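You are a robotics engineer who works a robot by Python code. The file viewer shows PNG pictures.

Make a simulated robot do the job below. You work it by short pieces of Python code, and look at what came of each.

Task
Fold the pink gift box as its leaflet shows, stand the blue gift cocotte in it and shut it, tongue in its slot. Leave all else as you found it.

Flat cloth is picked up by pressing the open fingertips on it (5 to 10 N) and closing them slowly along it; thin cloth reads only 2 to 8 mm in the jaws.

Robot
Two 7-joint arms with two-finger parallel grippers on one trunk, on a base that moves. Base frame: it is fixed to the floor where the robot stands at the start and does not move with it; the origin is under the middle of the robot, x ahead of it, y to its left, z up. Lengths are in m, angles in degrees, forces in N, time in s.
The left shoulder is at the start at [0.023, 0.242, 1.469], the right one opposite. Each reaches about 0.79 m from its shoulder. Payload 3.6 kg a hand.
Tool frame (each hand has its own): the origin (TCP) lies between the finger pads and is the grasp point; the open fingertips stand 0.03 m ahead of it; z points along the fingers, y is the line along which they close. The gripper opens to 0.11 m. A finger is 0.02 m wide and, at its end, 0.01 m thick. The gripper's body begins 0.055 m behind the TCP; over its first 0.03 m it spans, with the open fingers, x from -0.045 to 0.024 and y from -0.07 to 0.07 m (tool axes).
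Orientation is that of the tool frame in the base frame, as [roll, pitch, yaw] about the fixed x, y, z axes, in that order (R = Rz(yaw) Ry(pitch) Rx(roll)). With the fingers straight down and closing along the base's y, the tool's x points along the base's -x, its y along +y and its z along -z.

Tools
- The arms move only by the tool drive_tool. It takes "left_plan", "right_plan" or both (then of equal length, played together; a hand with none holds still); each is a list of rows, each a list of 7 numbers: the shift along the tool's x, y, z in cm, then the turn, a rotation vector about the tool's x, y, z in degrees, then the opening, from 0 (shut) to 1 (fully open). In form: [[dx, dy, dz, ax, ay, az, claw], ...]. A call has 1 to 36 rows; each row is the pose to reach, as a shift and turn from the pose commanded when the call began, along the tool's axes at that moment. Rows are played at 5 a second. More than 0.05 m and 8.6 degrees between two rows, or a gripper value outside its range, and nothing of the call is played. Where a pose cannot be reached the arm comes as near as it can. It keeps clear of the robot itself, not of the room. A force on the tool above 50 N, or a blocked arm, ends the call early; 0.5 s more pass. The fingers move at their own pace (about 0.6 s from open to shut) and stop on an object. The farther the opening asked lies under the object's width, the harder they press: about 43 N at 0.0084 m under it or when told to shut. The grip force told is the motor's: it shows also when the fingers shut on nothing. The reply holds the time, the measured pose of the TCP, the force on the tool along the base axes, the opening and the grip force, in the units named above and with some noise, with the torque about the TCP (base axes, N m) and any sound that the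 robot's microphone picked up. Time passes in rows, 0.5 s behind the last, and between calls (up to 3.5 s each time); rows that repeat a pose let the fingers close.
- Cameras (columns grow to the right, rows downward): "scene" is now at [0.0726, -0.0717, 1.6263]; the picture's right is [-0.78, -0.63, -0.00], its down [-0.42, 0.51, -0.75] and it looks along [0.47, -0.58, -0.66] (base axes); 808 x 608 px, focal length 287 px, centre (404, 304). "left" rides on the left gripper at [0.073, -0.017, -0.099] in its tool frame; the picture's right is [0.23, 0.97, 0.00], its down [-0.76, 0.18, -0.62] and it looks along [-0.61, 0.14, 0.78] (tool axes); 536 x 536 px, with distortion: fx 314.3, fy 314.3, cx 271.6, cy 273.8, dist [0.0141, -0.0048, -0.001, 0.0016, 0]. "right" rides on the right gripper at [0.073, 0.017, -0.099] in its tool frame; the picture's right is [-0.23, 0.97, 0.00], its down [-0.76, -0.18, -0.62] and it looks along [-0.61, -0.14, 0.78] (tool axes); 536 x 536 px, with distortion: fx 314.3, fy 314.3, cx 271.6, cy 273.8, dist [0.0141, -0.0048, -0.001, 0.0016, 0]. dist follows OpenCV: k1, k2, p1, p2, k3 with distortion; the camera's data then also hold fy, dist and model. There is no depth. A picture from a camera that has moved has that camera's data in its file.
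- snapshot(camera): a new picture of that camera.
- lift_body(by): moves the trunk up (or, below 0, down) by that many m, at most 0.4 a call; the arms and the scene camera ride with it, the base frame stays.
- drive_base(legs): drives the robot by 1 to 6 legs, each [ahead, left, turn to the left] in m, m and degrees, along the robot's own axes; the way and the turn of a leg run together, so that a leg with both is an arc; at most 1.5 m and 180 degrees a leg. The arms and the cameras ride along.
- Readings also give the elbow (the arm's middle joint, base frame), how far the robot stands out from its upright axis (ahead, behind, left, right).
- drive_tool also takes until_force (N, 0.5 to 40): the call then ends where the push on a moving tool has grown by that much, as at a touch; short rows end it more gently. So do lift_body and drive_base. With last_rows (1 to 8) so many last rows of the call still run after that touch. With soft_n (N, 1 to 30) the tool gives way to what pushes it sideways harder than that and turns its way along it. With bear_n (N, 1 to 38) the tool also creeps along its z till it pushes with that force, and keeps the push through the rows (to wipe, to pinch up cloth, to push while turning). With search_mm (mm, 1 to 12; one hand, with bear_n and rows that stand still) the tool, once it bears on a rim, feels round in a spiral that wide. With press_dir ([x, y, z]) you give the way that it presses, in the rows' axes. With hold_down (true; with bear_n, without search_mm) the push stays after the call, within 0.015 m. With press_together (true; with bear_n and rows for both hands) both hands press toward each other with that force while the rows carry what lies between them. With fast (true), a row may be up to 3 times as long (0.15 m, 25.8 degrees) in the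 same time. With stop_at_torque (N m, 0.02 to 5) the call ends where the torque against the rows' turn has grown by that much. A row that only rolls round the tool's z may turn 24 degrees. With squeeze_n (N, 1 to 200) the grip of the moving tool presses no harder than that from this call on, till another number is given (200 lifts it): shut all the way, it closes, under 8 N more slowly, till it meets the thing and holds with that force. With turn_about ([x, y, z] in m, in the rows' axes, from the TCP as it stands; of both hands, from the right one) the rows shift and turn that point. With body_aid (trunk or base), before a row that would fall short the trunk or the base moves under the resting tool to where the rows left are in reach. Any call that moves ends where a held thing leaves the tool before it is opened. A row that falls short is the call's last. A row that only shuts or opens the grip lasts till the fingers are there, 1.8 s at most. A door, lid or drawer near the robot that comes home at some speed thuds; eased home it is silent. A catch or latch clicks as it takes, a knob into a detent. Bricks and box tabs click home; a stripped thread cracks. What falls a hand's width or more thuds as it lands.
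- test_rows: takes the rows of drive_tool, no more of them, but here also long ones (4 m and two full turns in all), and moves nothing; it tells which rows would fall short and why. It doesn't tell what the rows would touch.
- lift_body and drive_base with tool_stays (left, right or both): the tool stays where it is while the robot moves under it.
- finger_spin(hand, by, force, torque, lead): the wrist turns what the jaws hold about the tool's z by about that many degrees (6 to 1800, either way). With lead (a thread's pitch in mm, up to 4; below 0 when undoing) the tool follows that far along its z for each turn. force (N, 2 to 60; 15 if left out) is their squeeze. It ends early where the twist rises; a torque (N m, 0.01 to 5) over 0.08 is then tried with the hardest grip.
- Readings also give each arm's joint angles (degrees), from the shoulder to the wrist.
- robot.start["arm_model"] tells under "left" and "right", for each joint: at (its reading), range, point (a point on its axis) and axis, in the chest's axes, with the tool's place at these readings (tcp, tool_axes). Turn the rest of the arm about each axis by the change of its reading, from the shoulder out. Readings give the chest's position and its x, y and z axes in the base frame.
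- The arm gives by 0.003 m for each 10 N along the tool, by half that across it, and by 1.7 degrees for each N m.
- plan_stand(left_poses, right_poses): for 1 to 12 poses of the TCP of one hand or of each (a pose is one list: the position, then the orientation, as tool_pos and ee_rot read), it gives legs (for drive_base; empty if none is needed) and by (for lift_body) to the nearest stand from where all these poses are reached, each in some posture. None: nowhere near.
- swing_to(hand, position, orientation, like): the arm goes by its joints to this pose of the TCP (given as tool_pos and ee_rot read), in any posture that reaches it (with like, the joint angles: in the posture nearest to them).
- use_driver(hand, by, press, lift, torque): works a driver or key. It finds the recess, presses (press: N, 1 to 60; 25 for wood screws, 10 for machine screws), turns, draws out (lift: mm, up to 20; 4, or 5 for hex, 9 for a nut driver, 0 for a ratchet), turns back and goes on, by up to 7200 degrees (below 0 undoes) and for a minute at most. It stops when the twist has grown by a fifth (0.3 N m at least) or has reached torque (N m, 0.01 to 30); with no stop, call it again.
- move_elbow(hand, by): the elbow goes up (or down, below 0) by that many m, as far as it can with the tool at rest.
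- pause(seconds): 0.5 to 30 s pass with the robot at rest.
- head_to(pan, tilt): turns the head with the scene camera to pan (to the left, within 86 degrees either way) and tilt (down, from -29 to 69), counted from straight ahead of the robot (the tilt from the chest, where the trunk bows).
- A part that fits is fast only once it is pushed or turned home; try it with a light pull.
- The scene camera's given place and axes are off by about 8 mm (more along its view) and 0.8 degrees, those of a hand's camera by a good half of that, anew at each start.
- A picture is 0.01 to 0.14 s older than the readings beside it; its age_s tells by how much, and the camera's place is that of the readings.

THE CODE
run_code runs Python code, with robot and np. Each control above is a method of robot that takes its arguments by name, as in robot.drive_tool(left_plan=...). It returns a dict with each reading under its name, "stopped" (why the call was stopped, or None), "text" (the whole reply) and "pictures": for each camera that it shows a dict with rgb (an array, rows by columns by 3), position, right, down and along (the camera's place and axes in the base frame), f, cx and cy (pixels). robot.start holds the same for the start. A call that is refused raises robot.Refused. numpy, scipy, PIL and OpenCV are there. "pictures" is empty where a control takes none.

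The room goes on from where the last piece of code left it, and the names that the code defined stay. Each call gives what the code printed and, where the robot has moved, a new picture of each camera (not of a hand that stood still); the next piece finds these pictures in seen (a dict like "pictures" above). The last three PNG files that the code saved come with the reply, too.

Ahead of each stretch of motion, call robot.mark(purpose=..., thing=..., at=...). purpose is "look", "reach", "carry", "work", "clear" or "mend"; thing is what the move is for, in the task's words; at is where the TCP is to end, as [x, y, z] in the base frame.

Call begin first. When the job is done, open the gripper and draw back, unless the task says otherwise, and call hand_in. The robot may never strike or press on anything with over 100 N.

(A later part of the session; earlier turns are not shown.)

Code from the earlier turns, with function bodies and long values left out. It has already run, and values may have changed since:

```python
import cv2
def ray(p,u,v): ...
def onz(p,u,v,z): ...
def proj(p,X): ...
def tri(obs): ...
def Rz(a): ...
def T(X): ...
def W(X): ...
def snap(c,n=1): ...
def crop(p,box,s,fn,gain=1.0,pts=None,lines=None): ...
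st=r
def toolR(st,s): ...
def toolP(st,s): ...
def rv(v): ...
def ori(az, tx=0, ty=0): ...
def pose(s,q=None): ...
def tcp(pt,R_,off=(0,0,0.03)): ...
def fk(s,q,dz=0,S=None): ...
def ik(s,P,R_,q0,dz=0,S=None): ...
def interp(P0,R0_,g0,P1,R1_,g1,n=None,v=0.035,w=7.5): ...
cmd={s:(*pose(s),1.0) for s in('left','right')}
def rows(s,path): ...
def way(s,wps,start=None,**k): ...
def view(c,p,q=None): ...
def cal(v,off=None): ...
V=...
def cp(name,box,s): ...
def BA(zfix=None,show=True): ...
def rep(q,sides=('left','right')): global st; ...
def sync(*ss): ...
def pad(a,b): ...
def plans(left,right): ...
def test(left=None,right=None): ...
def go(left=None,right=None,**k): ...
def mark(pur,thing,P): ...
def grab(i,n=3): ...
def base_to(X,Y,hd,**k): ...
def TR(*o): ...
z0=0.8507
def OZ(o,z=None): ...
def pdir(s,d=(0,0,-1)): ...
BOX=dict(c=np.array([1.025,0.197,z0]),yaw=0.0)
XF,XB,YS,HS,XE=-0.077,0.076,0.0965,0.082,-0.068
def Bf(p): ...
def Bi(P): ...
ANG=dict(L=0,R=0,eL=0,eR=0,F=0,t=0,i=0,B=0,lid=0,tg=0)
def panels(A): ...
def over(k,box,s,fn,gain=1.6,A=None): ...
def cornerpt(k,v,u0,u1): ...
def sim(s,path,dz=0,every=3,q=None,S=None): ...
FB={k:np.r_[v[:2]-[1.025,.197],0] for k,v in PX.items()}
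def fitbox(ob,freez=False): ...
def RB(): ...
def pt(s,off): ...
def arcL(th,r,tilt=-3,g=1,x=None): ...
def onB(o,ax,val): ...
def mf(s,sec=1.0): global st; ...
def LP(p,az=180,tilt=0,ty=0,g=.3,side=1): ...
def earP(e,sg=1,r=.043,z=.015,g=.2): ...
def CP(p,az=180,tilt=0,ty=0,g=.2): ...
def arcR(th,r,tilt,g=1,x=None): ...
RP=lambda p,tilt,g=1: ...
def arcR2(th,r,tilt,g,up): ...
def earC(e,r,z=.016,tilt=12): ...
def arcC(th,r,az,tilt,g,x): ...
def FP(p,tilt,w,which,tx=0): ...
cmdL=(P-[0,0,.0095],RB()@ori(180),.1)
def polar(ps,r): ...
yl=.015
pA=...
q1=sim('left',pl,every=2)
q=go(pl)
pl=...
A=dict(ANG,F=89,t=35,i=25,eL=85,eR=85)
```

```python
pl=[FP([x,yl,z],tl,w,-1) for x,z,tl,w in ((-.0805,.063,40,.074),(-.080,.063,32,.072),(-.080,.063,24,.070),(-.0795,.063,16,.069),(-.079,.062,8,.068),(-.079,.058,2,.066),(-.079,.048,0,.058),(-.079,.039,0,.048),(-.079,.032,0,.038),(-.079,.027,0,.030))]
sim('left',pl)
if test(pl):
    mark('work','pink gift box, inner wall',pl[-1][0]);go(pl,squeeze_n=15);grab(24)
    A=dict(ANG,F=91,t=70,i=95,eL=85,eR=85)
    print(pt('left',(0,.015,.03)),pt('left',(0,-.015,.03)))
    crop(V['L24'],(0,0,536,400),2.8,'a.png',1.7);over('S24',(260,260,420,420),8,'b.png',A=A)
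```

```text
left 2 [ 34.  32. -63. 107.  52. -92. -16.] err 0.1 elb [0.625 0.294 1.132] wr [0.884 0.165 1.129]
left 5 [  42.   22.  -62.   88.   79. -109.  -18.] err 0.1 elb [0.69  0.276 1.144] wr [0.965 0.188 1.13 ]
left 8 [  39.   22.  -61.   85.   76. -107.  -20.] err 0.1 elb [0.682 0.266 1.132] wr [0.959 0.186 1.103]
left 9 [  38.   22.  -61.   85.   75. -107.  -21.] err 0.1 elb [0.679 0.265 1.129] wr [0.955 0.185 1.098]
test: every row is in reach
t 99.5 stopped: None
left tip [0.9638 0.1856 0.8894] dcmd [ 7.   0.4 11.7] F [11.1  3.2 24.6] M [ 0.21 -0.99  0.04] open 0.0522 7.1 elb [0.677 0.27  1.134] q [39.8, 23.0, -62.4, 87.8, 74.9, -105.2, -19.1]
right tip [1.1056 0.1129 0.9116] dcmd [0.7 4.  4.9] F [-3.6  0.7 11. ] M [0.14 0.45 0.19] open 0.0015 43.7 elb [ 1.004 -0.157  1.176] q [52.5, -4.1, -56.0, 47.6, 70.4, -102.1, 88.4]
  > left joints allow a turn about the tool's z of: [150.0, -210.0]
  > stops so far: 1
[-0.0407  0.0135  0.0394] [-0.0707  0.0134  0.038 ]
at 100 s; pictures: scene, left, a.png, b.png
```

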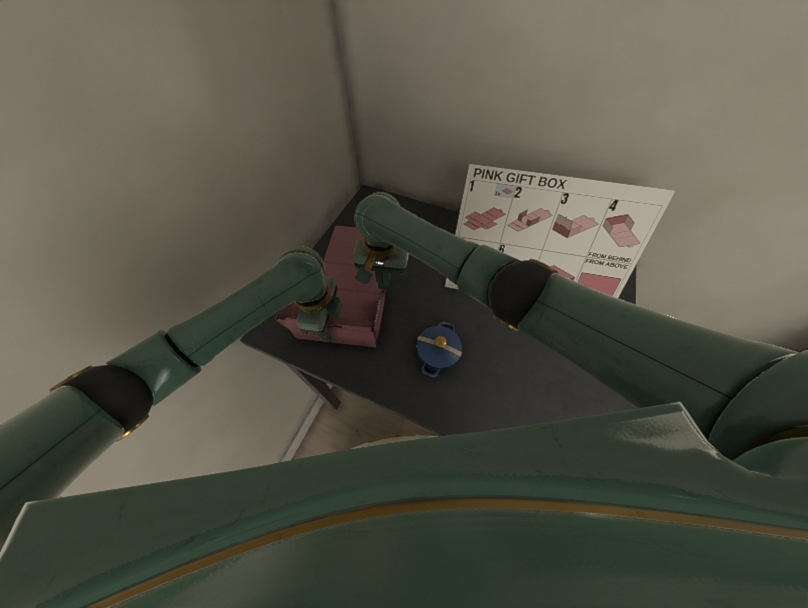

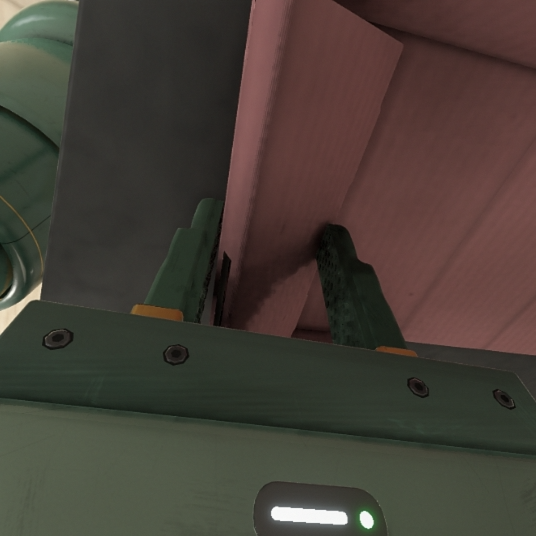

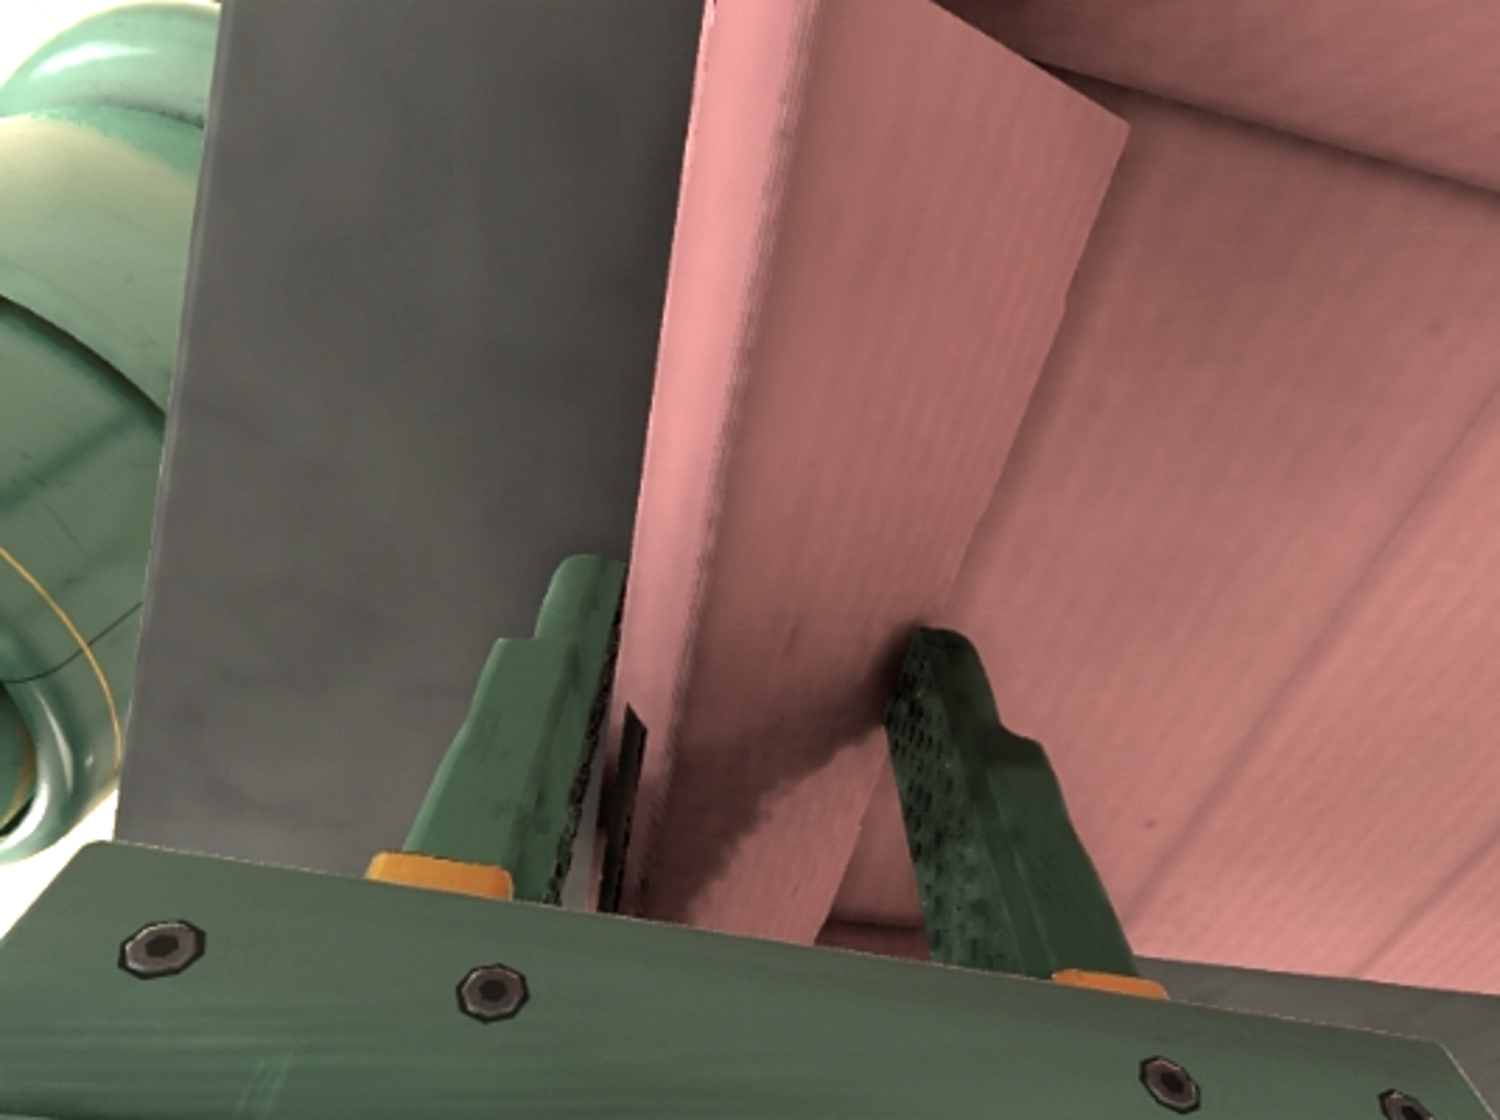

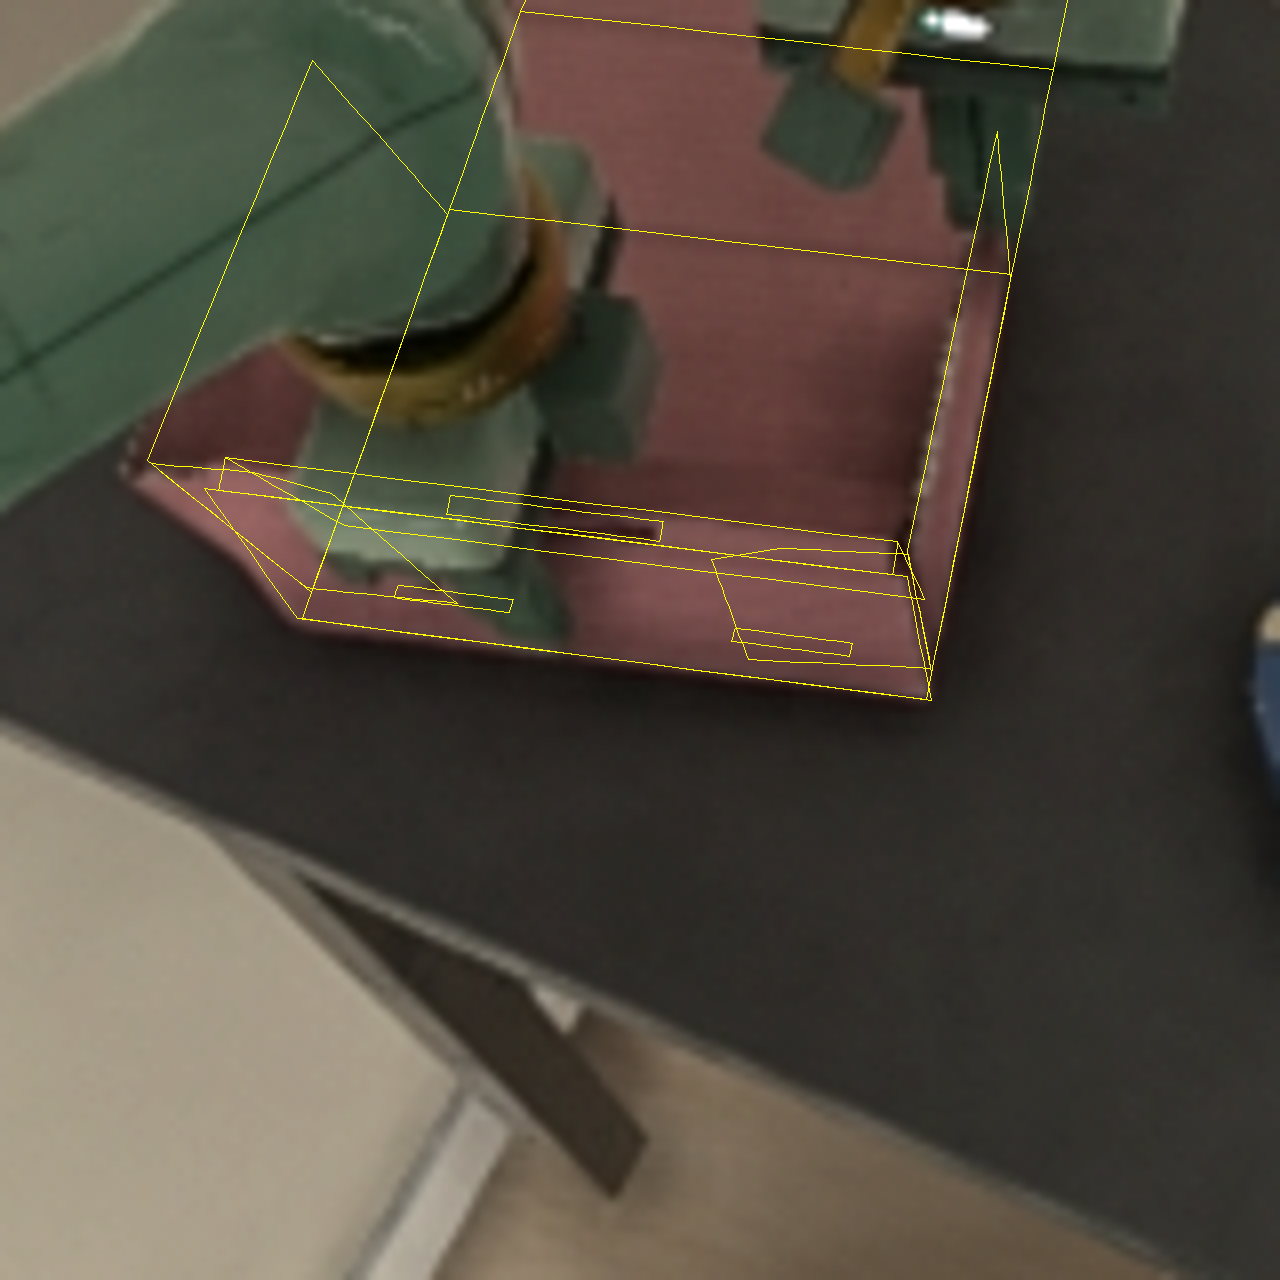

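```python
def GP(p,az,w,tx=0,ty=0):
    R_=RB()@ori(az,tx,ty);return (tcp(Bf(p),R_,(-.01,w/2,.03)),R_,w/.11)
print(cp('S24',(260,260),8)(122,470),onB(cp('S24',(260,260),8)(125,468),0,-.069))
pl=[GP([-.033,.005,.04],90,.048),GP([-.026,.005,.049],90,.056),GP([-.0215,.012,.055],90,.066),GP([-.0215,.025,.055],86,.082),GP([-.0215,.038,.055],79,.098)]
pl+=[GP([-.0215,.048,.055],az,.11) for az in np.arange(72,-1,-8)]
sim('left',pl)
if test(pl):
    mark('mend','pink gift box, left side wall',pl[-1][0]);go(pl,squeeze_n=25);grab(25)
    A=dict(ANG,F=90,t=55,i=72,eL=85,eR=85,L=70)
    print(pt('left',(-.01,.055,.03)),pt('left',(0,-.055,.03)))
    over('L25',(0,0,536,400),2.8,'a.png',1.7,A=A);over('S25',(260,260,420,420),8,'b.png',A=A)
```

```text
('S24', 275.25, 318.75) [-0.069   0.1261  0.0742]
left 2 [  42.   23.  -62.   87.   81. -110.  -18.] err 0.0 elb [0.687 0.279 1.145] wr [0.963 0.194 1.126]
left 5 [  41.   31.  -61.   91.   82. -107.  -41.] err 0.0 elb [0.653 0.306 1.154] wr [0.933 0.24  1.126]
left 8 [  43.   31.  -60.   86.   83. -105.  -69.] err 0.1 elb [0.659 0.309 1.16 ] wr [0.943 0.262 1.126]
left 11 [  46.   29.  -60.   80.   83. -104.  -98.] err 0.1 elb [0.675 0.307 1.166] wr [0.96  0.277 1.126]
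left 14 [  48.   26.  -61.   73.   83. -102. -125.] err 0.1 elb [0.697 0.299 1.171] wr [0.983 0.284 1.126]
test: every row is in reach
t 103.7 stopped: None
left tip [0.9824 0.2837 0.9058] dcmd [-0.2  0.   0.1] F [1.  0.3 0.8] M [-0.08 -0.04  0.05] open 0.1093 0.7 elb [0.696 0.3   1.176] q [49.3, 26.1, -62.2, 73.0, 83.9, -101.3, -125.1]
right tip [1.1054 0.1139 0.91  ] dcmd [0.5 5.1 3.3] F [-3.8  1.7 10.4] M [0.22 0.22 0.17] open 0.0015 43.1 elb [ 1.008 -0.155  1.177] q [52.5, -4.2, -55.9, 47.5, 70.6, -102.3, 88.5]
  > left joints allow a turn about the tool's z of: [40.0, -300.0]
  > stops so far: 1
[-0.022   0.0481  0.0552] [-0.0115  0.158   0.055 ]
at 104 s; pictures: scene, left, a.png, b.png
```

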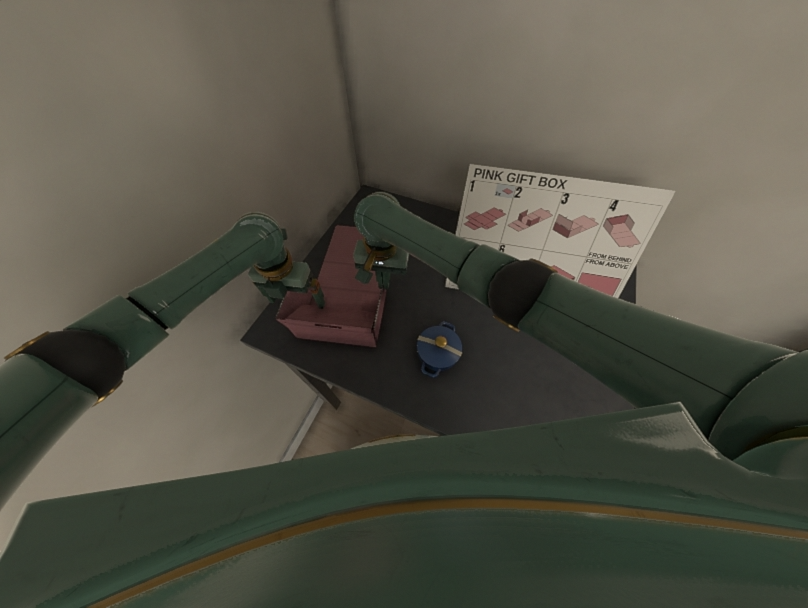

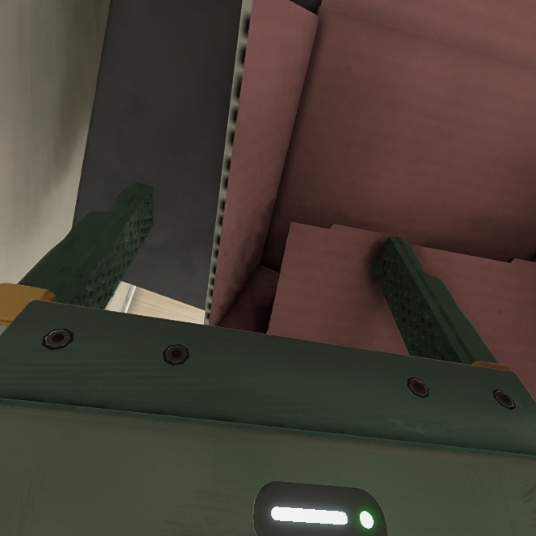

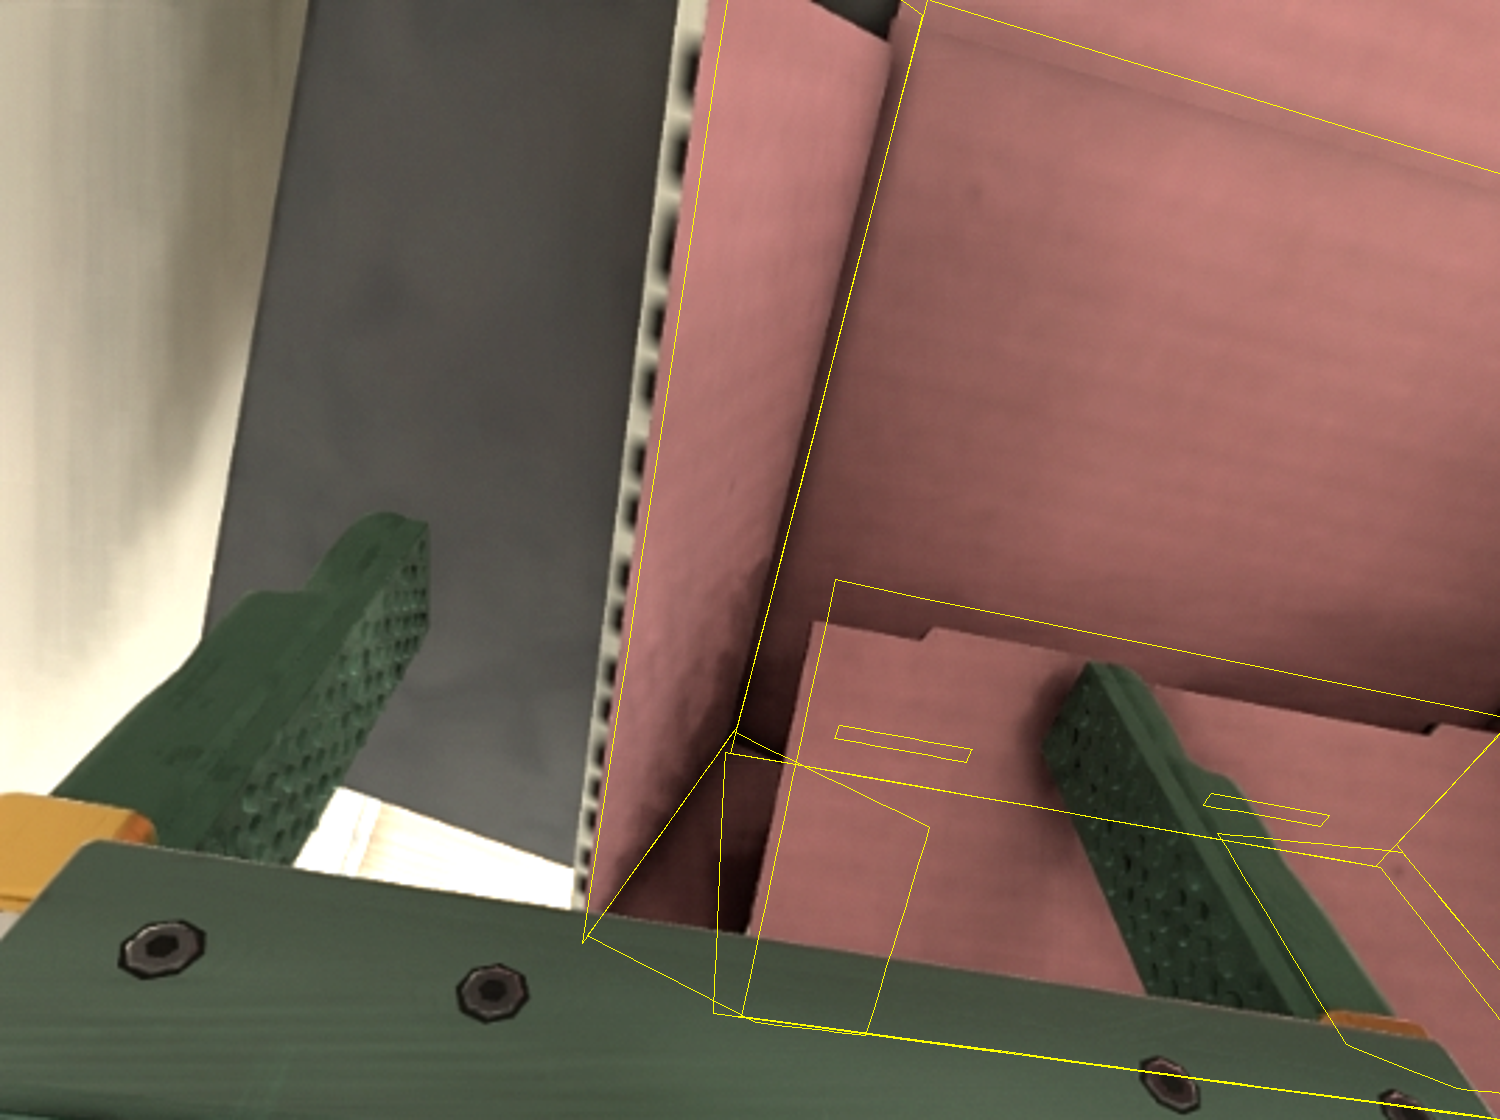

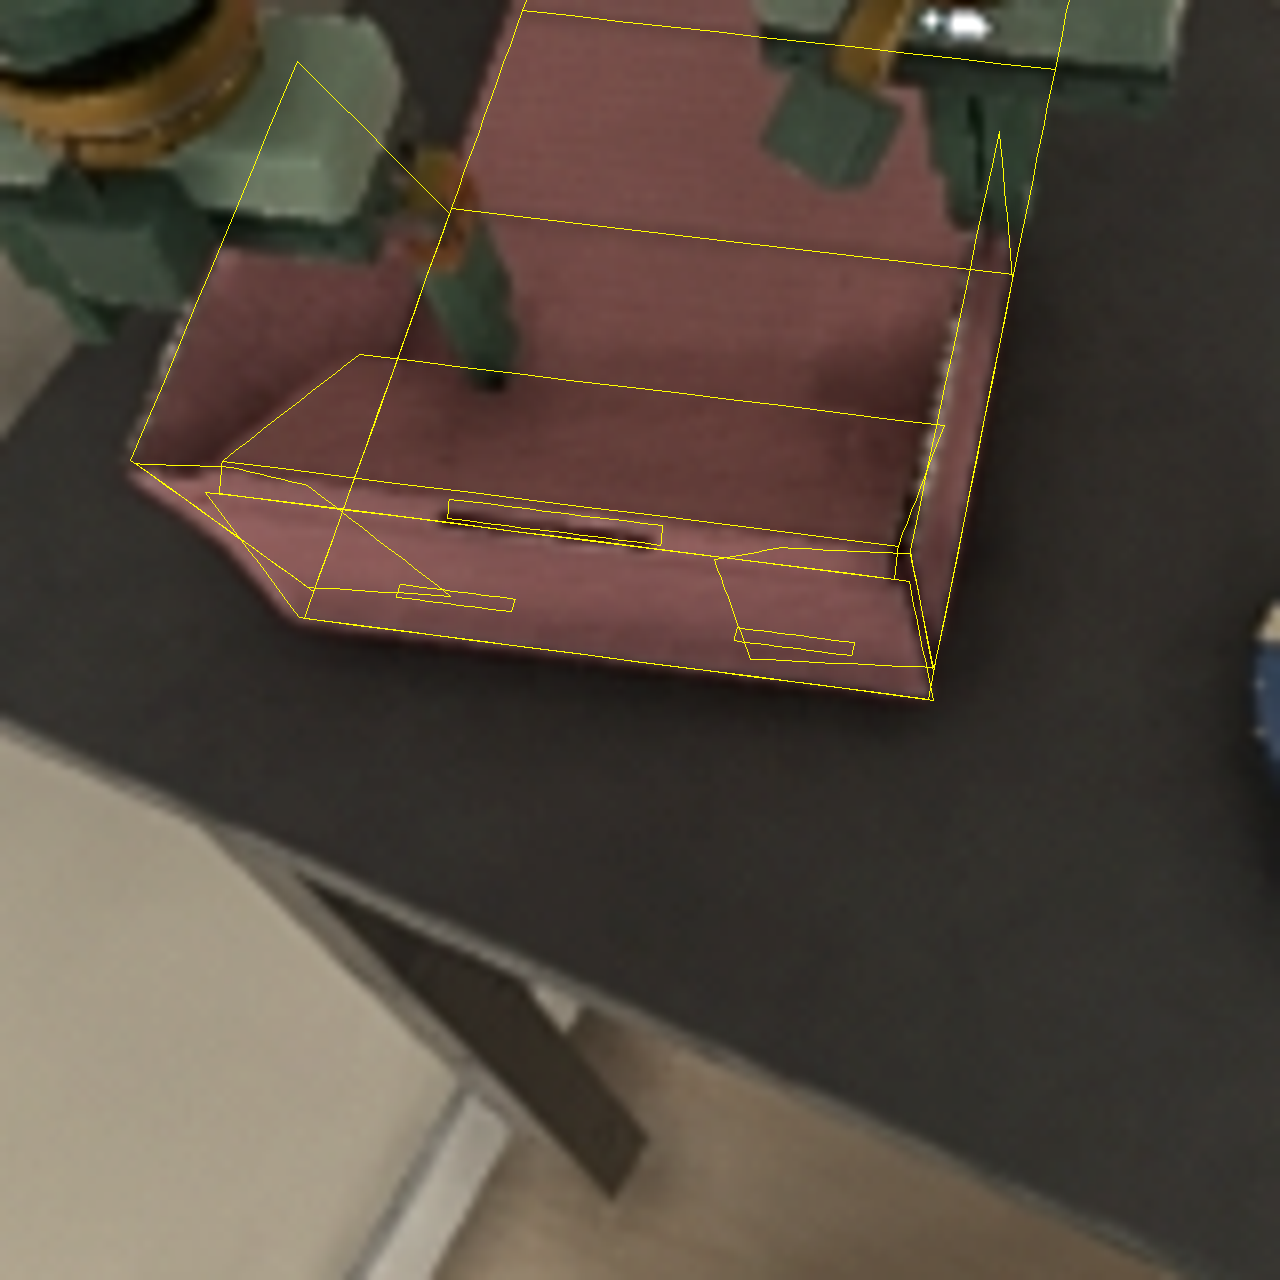

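```python
def blob(k,pb,rad=14,sig=1.2):
    uv=proj(V[k],Bf(pb))[0];g=V[k]['rgb'].astype(np.float32).sum(2);d=cv2.GaussianBlur(g,(0,0),sig)-cv2.GaussianBlur(g,(0,0),sig*3)
    u,v=int(round(uv[0])),int(round(uv[1]));w=d[v-rad:v+rad+1,u-rad:u+rad+1];j,i=np.unravel_index(w.argmin(),w.shape);return (k,u-rad+i,v-rad+j)
l25=cp('L25',(0,0),2.8)
b=blob('R25',FB['sp2'],9);print(b)
fitbox([([.074,.0965,0],l25(891,42)),([XE,.0965,0],l25(735,738)),('sp2',b)])
over('R25',(0,0,536,400),2.8,'c.png',1.7,A=A)
sync('left');p=pt('left',(-.01,.055,.03));print(p)
pl=[GP([p[0],y,.0545],0,w) for y,w in ((.046,.095),(.045,.082),(.044,.072),(.043,.064),(.042,.058),(.042,.058))]
mark('work','pink gift box, left side wall',pl[-1][0]);go(pl);grab(26)
A=dict(ANG,F=90,t=70,i=57,eL=85,eR=85,L=89)
print(pt('left',(-.01,.029,.03)),pt('left',(0,-.029,.03)))
over('L26',(0,0,536,400),2.8,'a.png',1.7,A=A);over('S26',(260,260,420,420),8,'b.png',A=A)
```

```text
('R25', np.int64(357), np.int64(164))
[ 1.0188  0.1889 16.891   0.8507] [-0.   0.2 -0.7  0.1 -0.4  0.5  0. ]
[-0.019   0.0466  0.0552]
t 105.3 stopped: None
left tip [0.9896 0.254  0.9049] dcmd [-0.2 -0.4 -0.3] F [-0.3  2.7  0.1] M [-0.03 -0.09  0.03] open 0.0623 0.1 elb [0.705 0.293 1.171] q [48.8, 23.9, -63.7, 75.1, 82.4, -102.2, -118.4]
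right tip [1.1063 0.1125 0.9114] dcmd [1.3 3.8 4.7] F [-2.5  0.2 11.2] M [0.02 0.18 0.28] open 0.0015 43.1 elb [ 1.005 -0.153  1.177] q [52.7, -4.3, -56.0, 47.2, 70.6, -102.6, 88.3]
  > left joints allow a turn about the tool's z of: [50.0, -320.0]
  > stops so far: 1
[-0.0189  0.0418  0.054 ] [-0.0092  0.0998  0.0544]
at 105 s; pictures: scene, left, c.png, a.png, b.png
```

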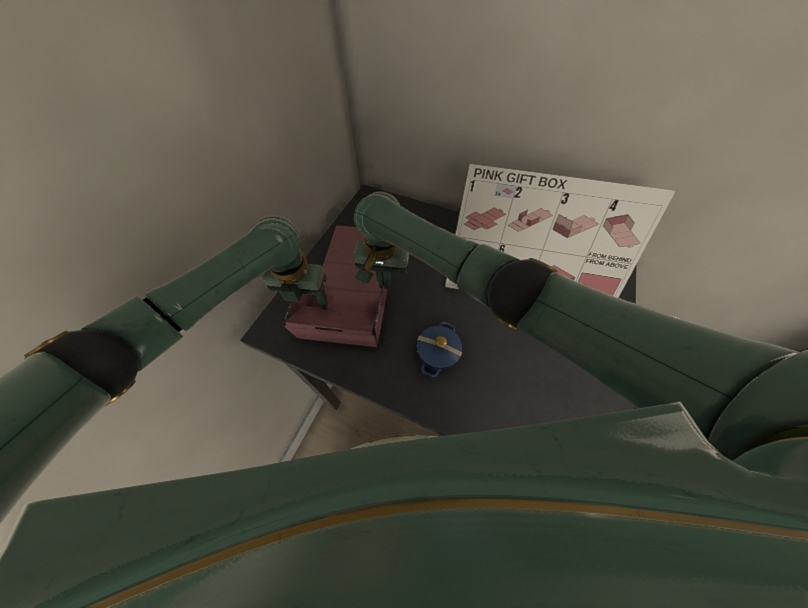

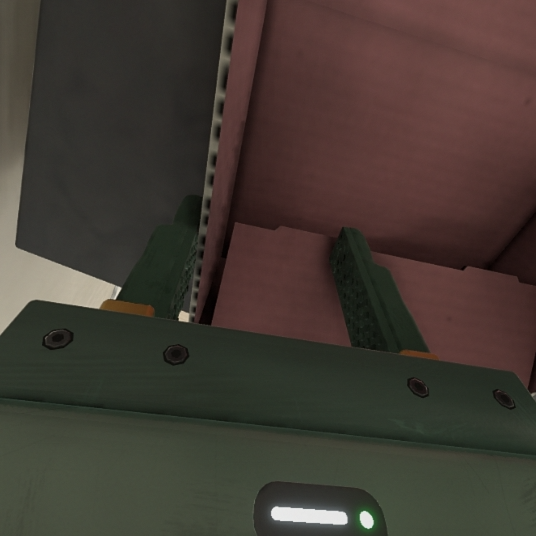

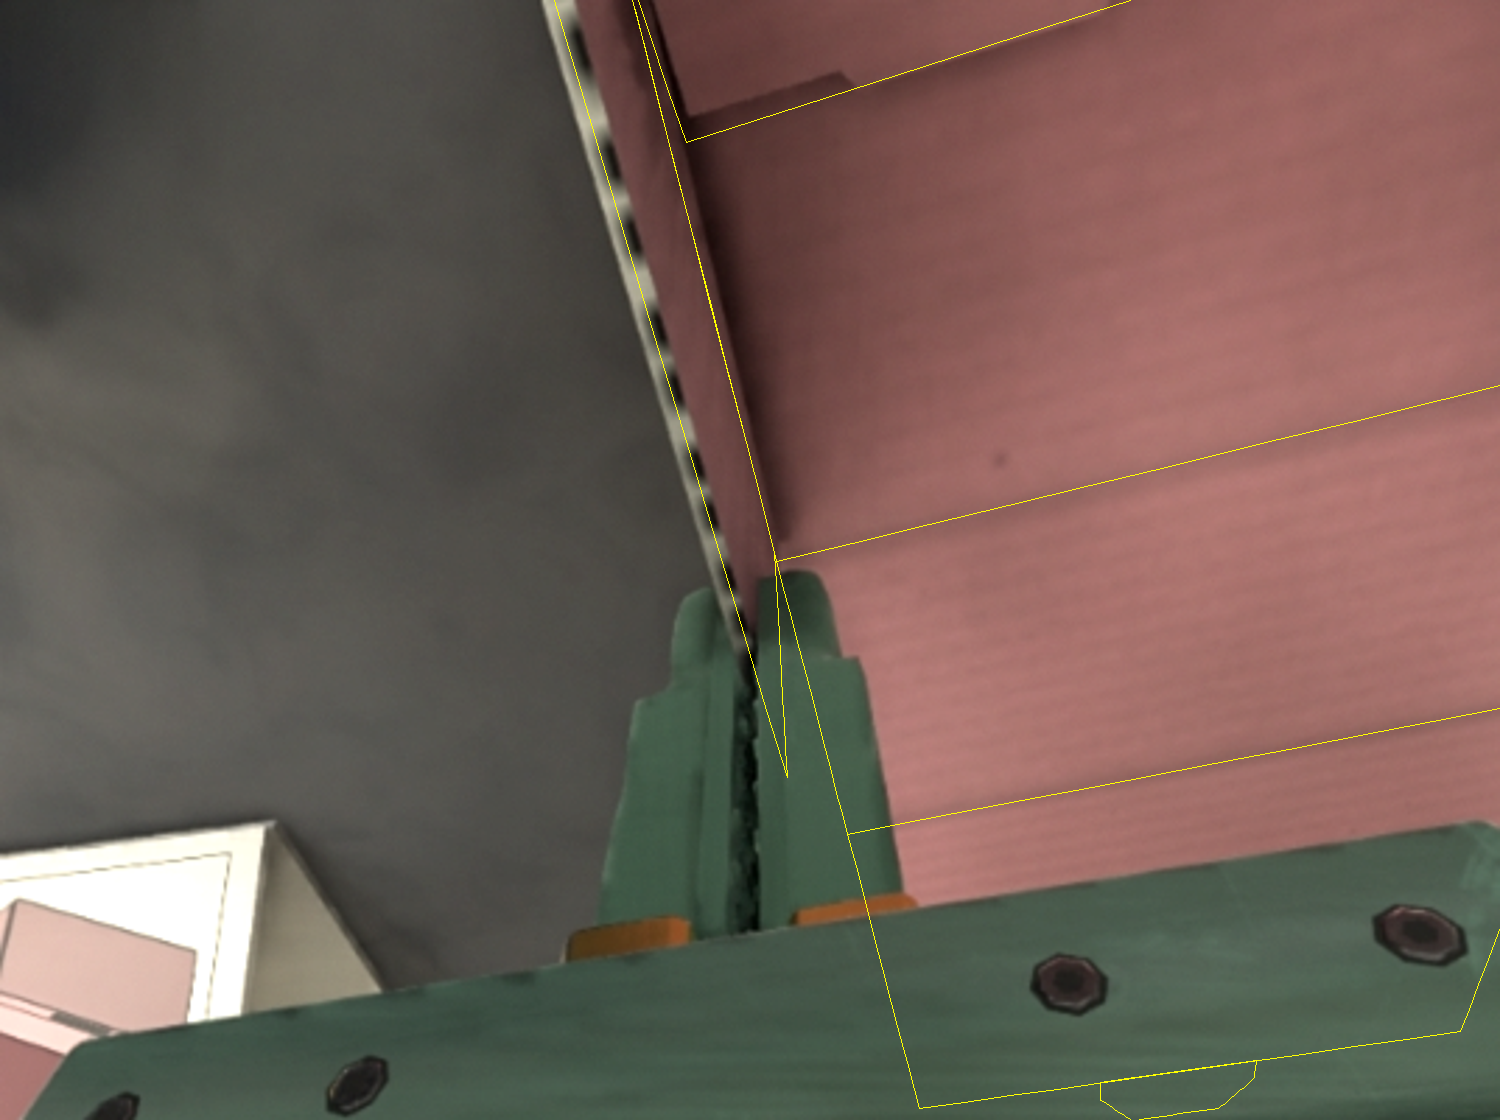

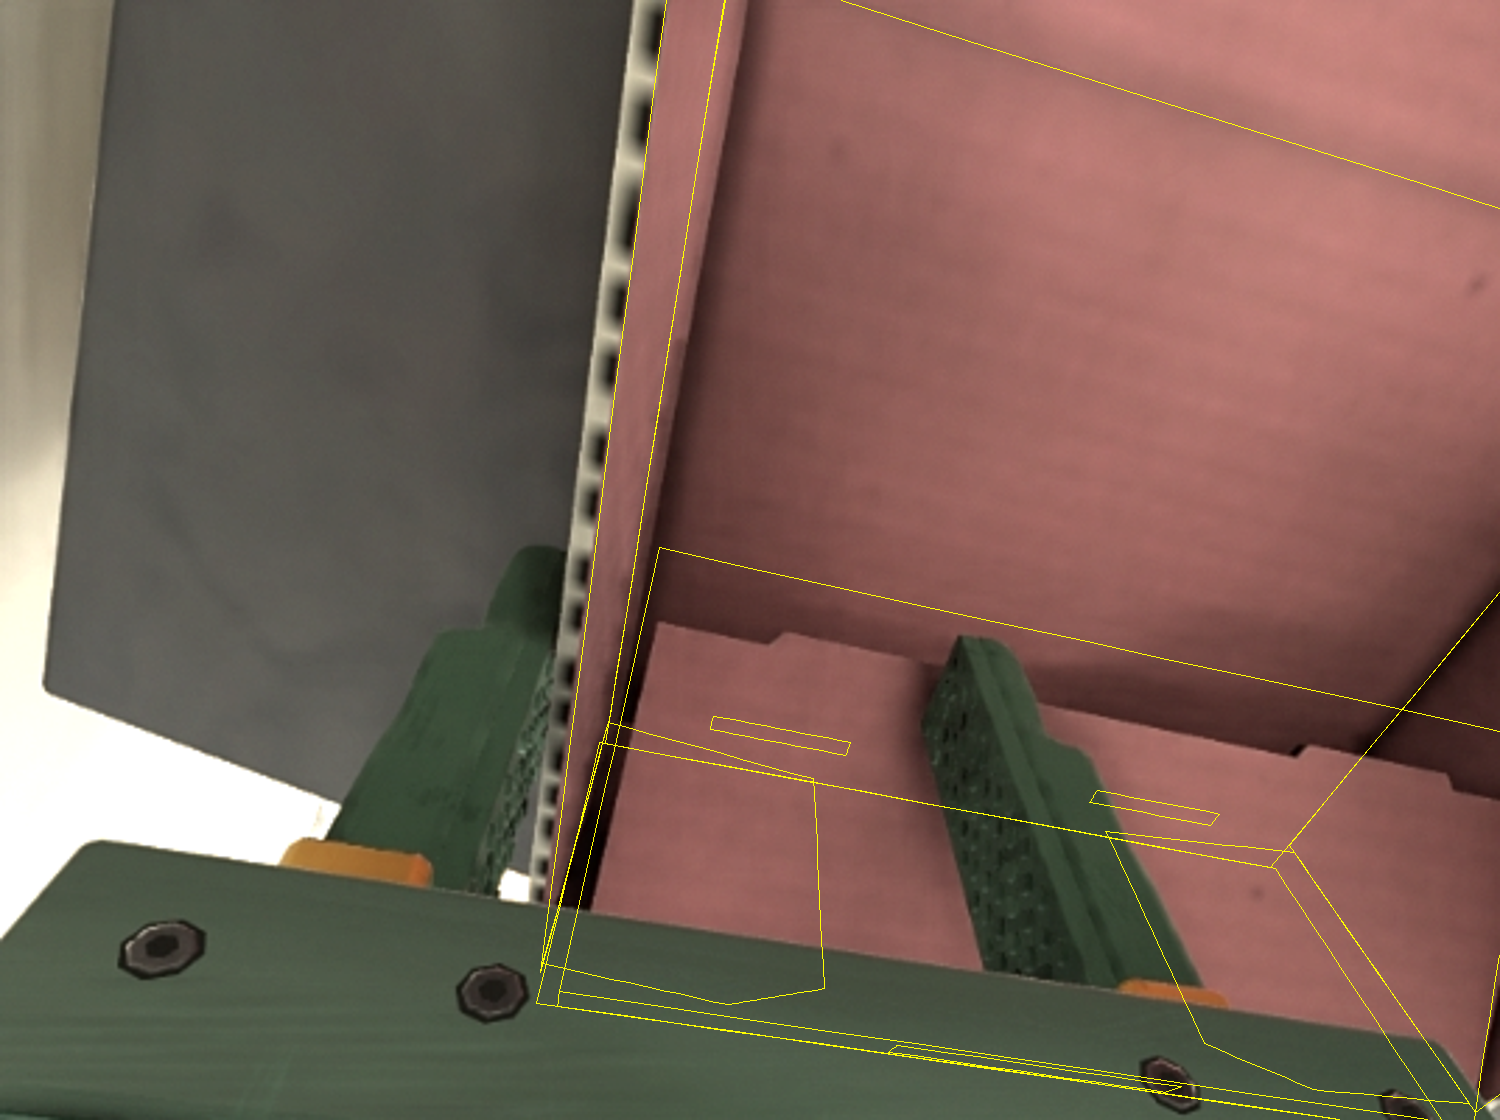

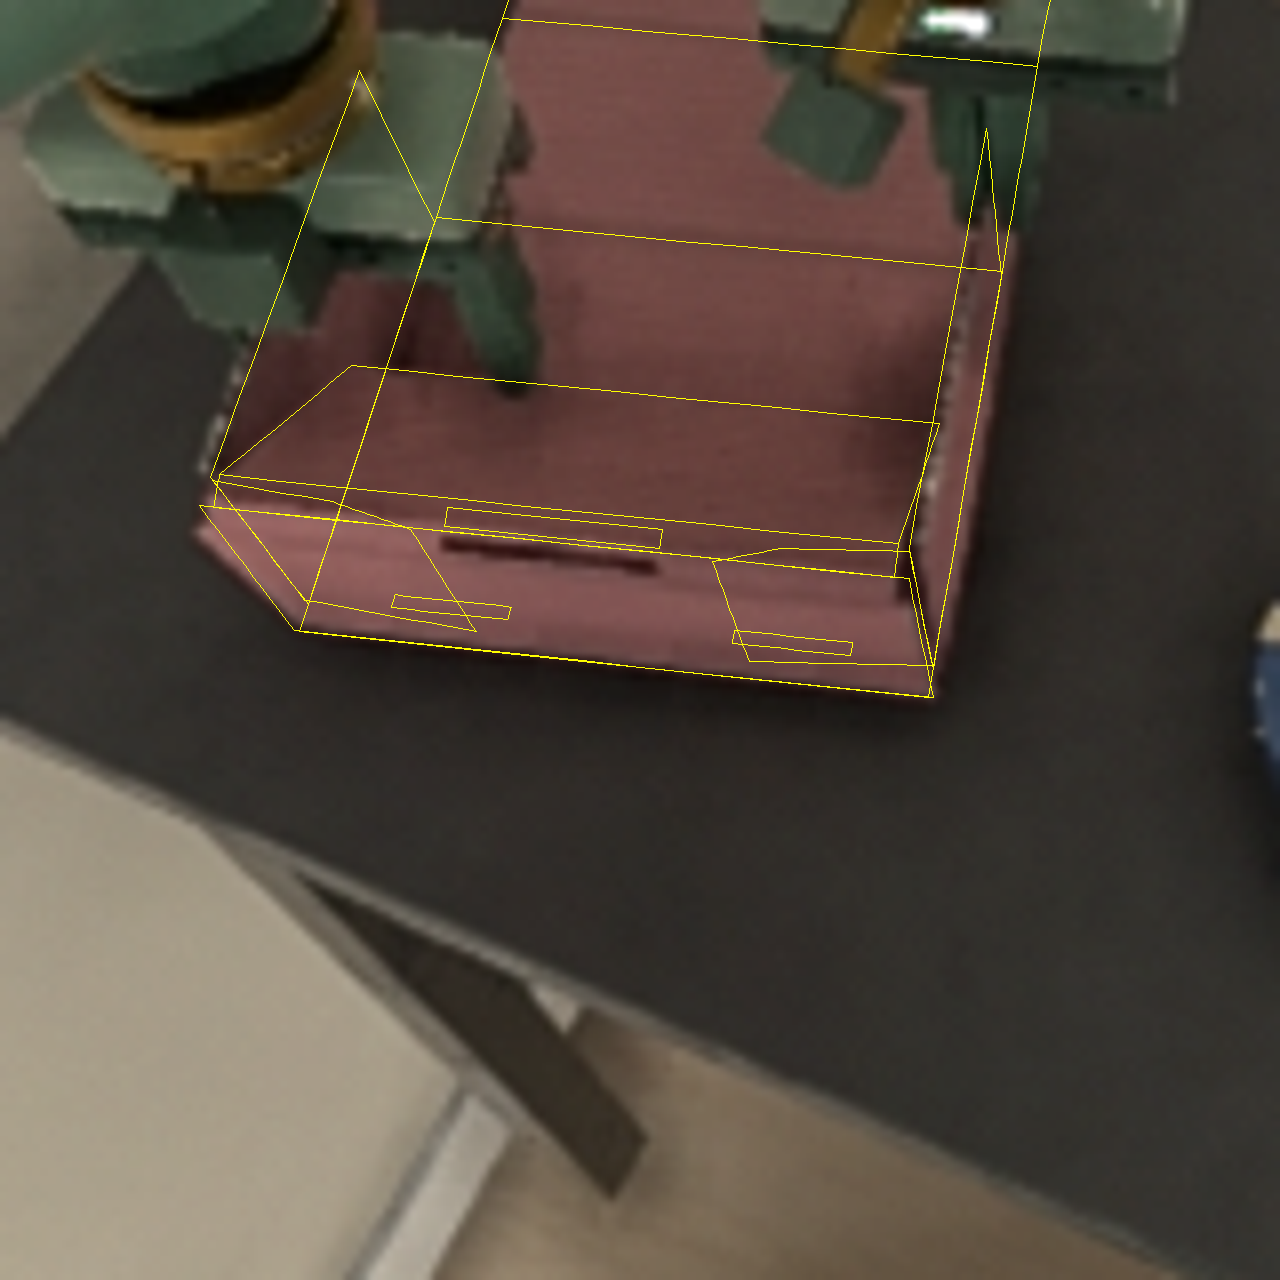

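```python
BOX['c']=np.array([1.0200,.1873,z0]);BOX['yaw']=16.2
print(pt('left',(-.01,.031,.03)),pt('left',(0,-.031,.03)))
pl=[GP([x,y,z],0,.058) for x,y,z in ((-.024,.041,.051),(-.031,.039,.046),(-.038,.039,.039),(-.045,.039,.033),(-.051,.039,.027),(-.056,.039,.022))]
mark('work','pink gift box, inner wall',pl[-1][0]);go(pl,until_force=10);grab(27)
A=dict(ANG,F=90,t=85,i=85,eL=85,eR=85,L=89)
w=st['left_opening']/2;print(pt('left',(-.01,w,.03)),pt('left',(0,-w,.03)))
over('L27',(0,0,536,400),2.8,'a.png',2.2,A=A);over('S27',(260,260,420,420),8,'b.png',A=A)
```

```text
[-0.0201  0.0414  0.054 ] [-0.0112  0.1035  0.0544]
t 106.6 stopped: stopped in row 3 (left hand): the force on the tool changed by as much as was asked; the commanded pose now lies on the row's line, as far along as the tool got
left tip [0.986  0.2491 0.9014] dcmd [28.9  9.2 28.7] F [1.7 2.5 2.1] M [-0.02 -0.05  0.05] open 0.0583 0.1 elb [0.701 0.292 1.165] q [48.2, 24.2, -63.9, 76.1, 82.1, -101.8, -118.4]
right tip [1.1064 0.1118 0.9115] dcmd [1.5 3.2 4.8] F [-0.3 -1.5  1.3] M [ 0.08 -0.23  0.32] open 0.0015 43.4 elb [ 1.006 -0.155  1.177] q [52.6, -4.1, -56.1, 47.7, 70.7, -103.1, 87.5]
  > left joints allow a turn about the tool's z of: [50.0, -320.0]
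  > stops so far: 1
  > stopped in row 3 (left hand): the force on the tool changed by as much as was asked; the commanded pose now lies on the row's line, as far along as the tool got
[-0.0252  0.0396  0.0506] [-0.0157  0.098   0.0508]
at 107 s; pictures: scene, left, a.png, b.png
```

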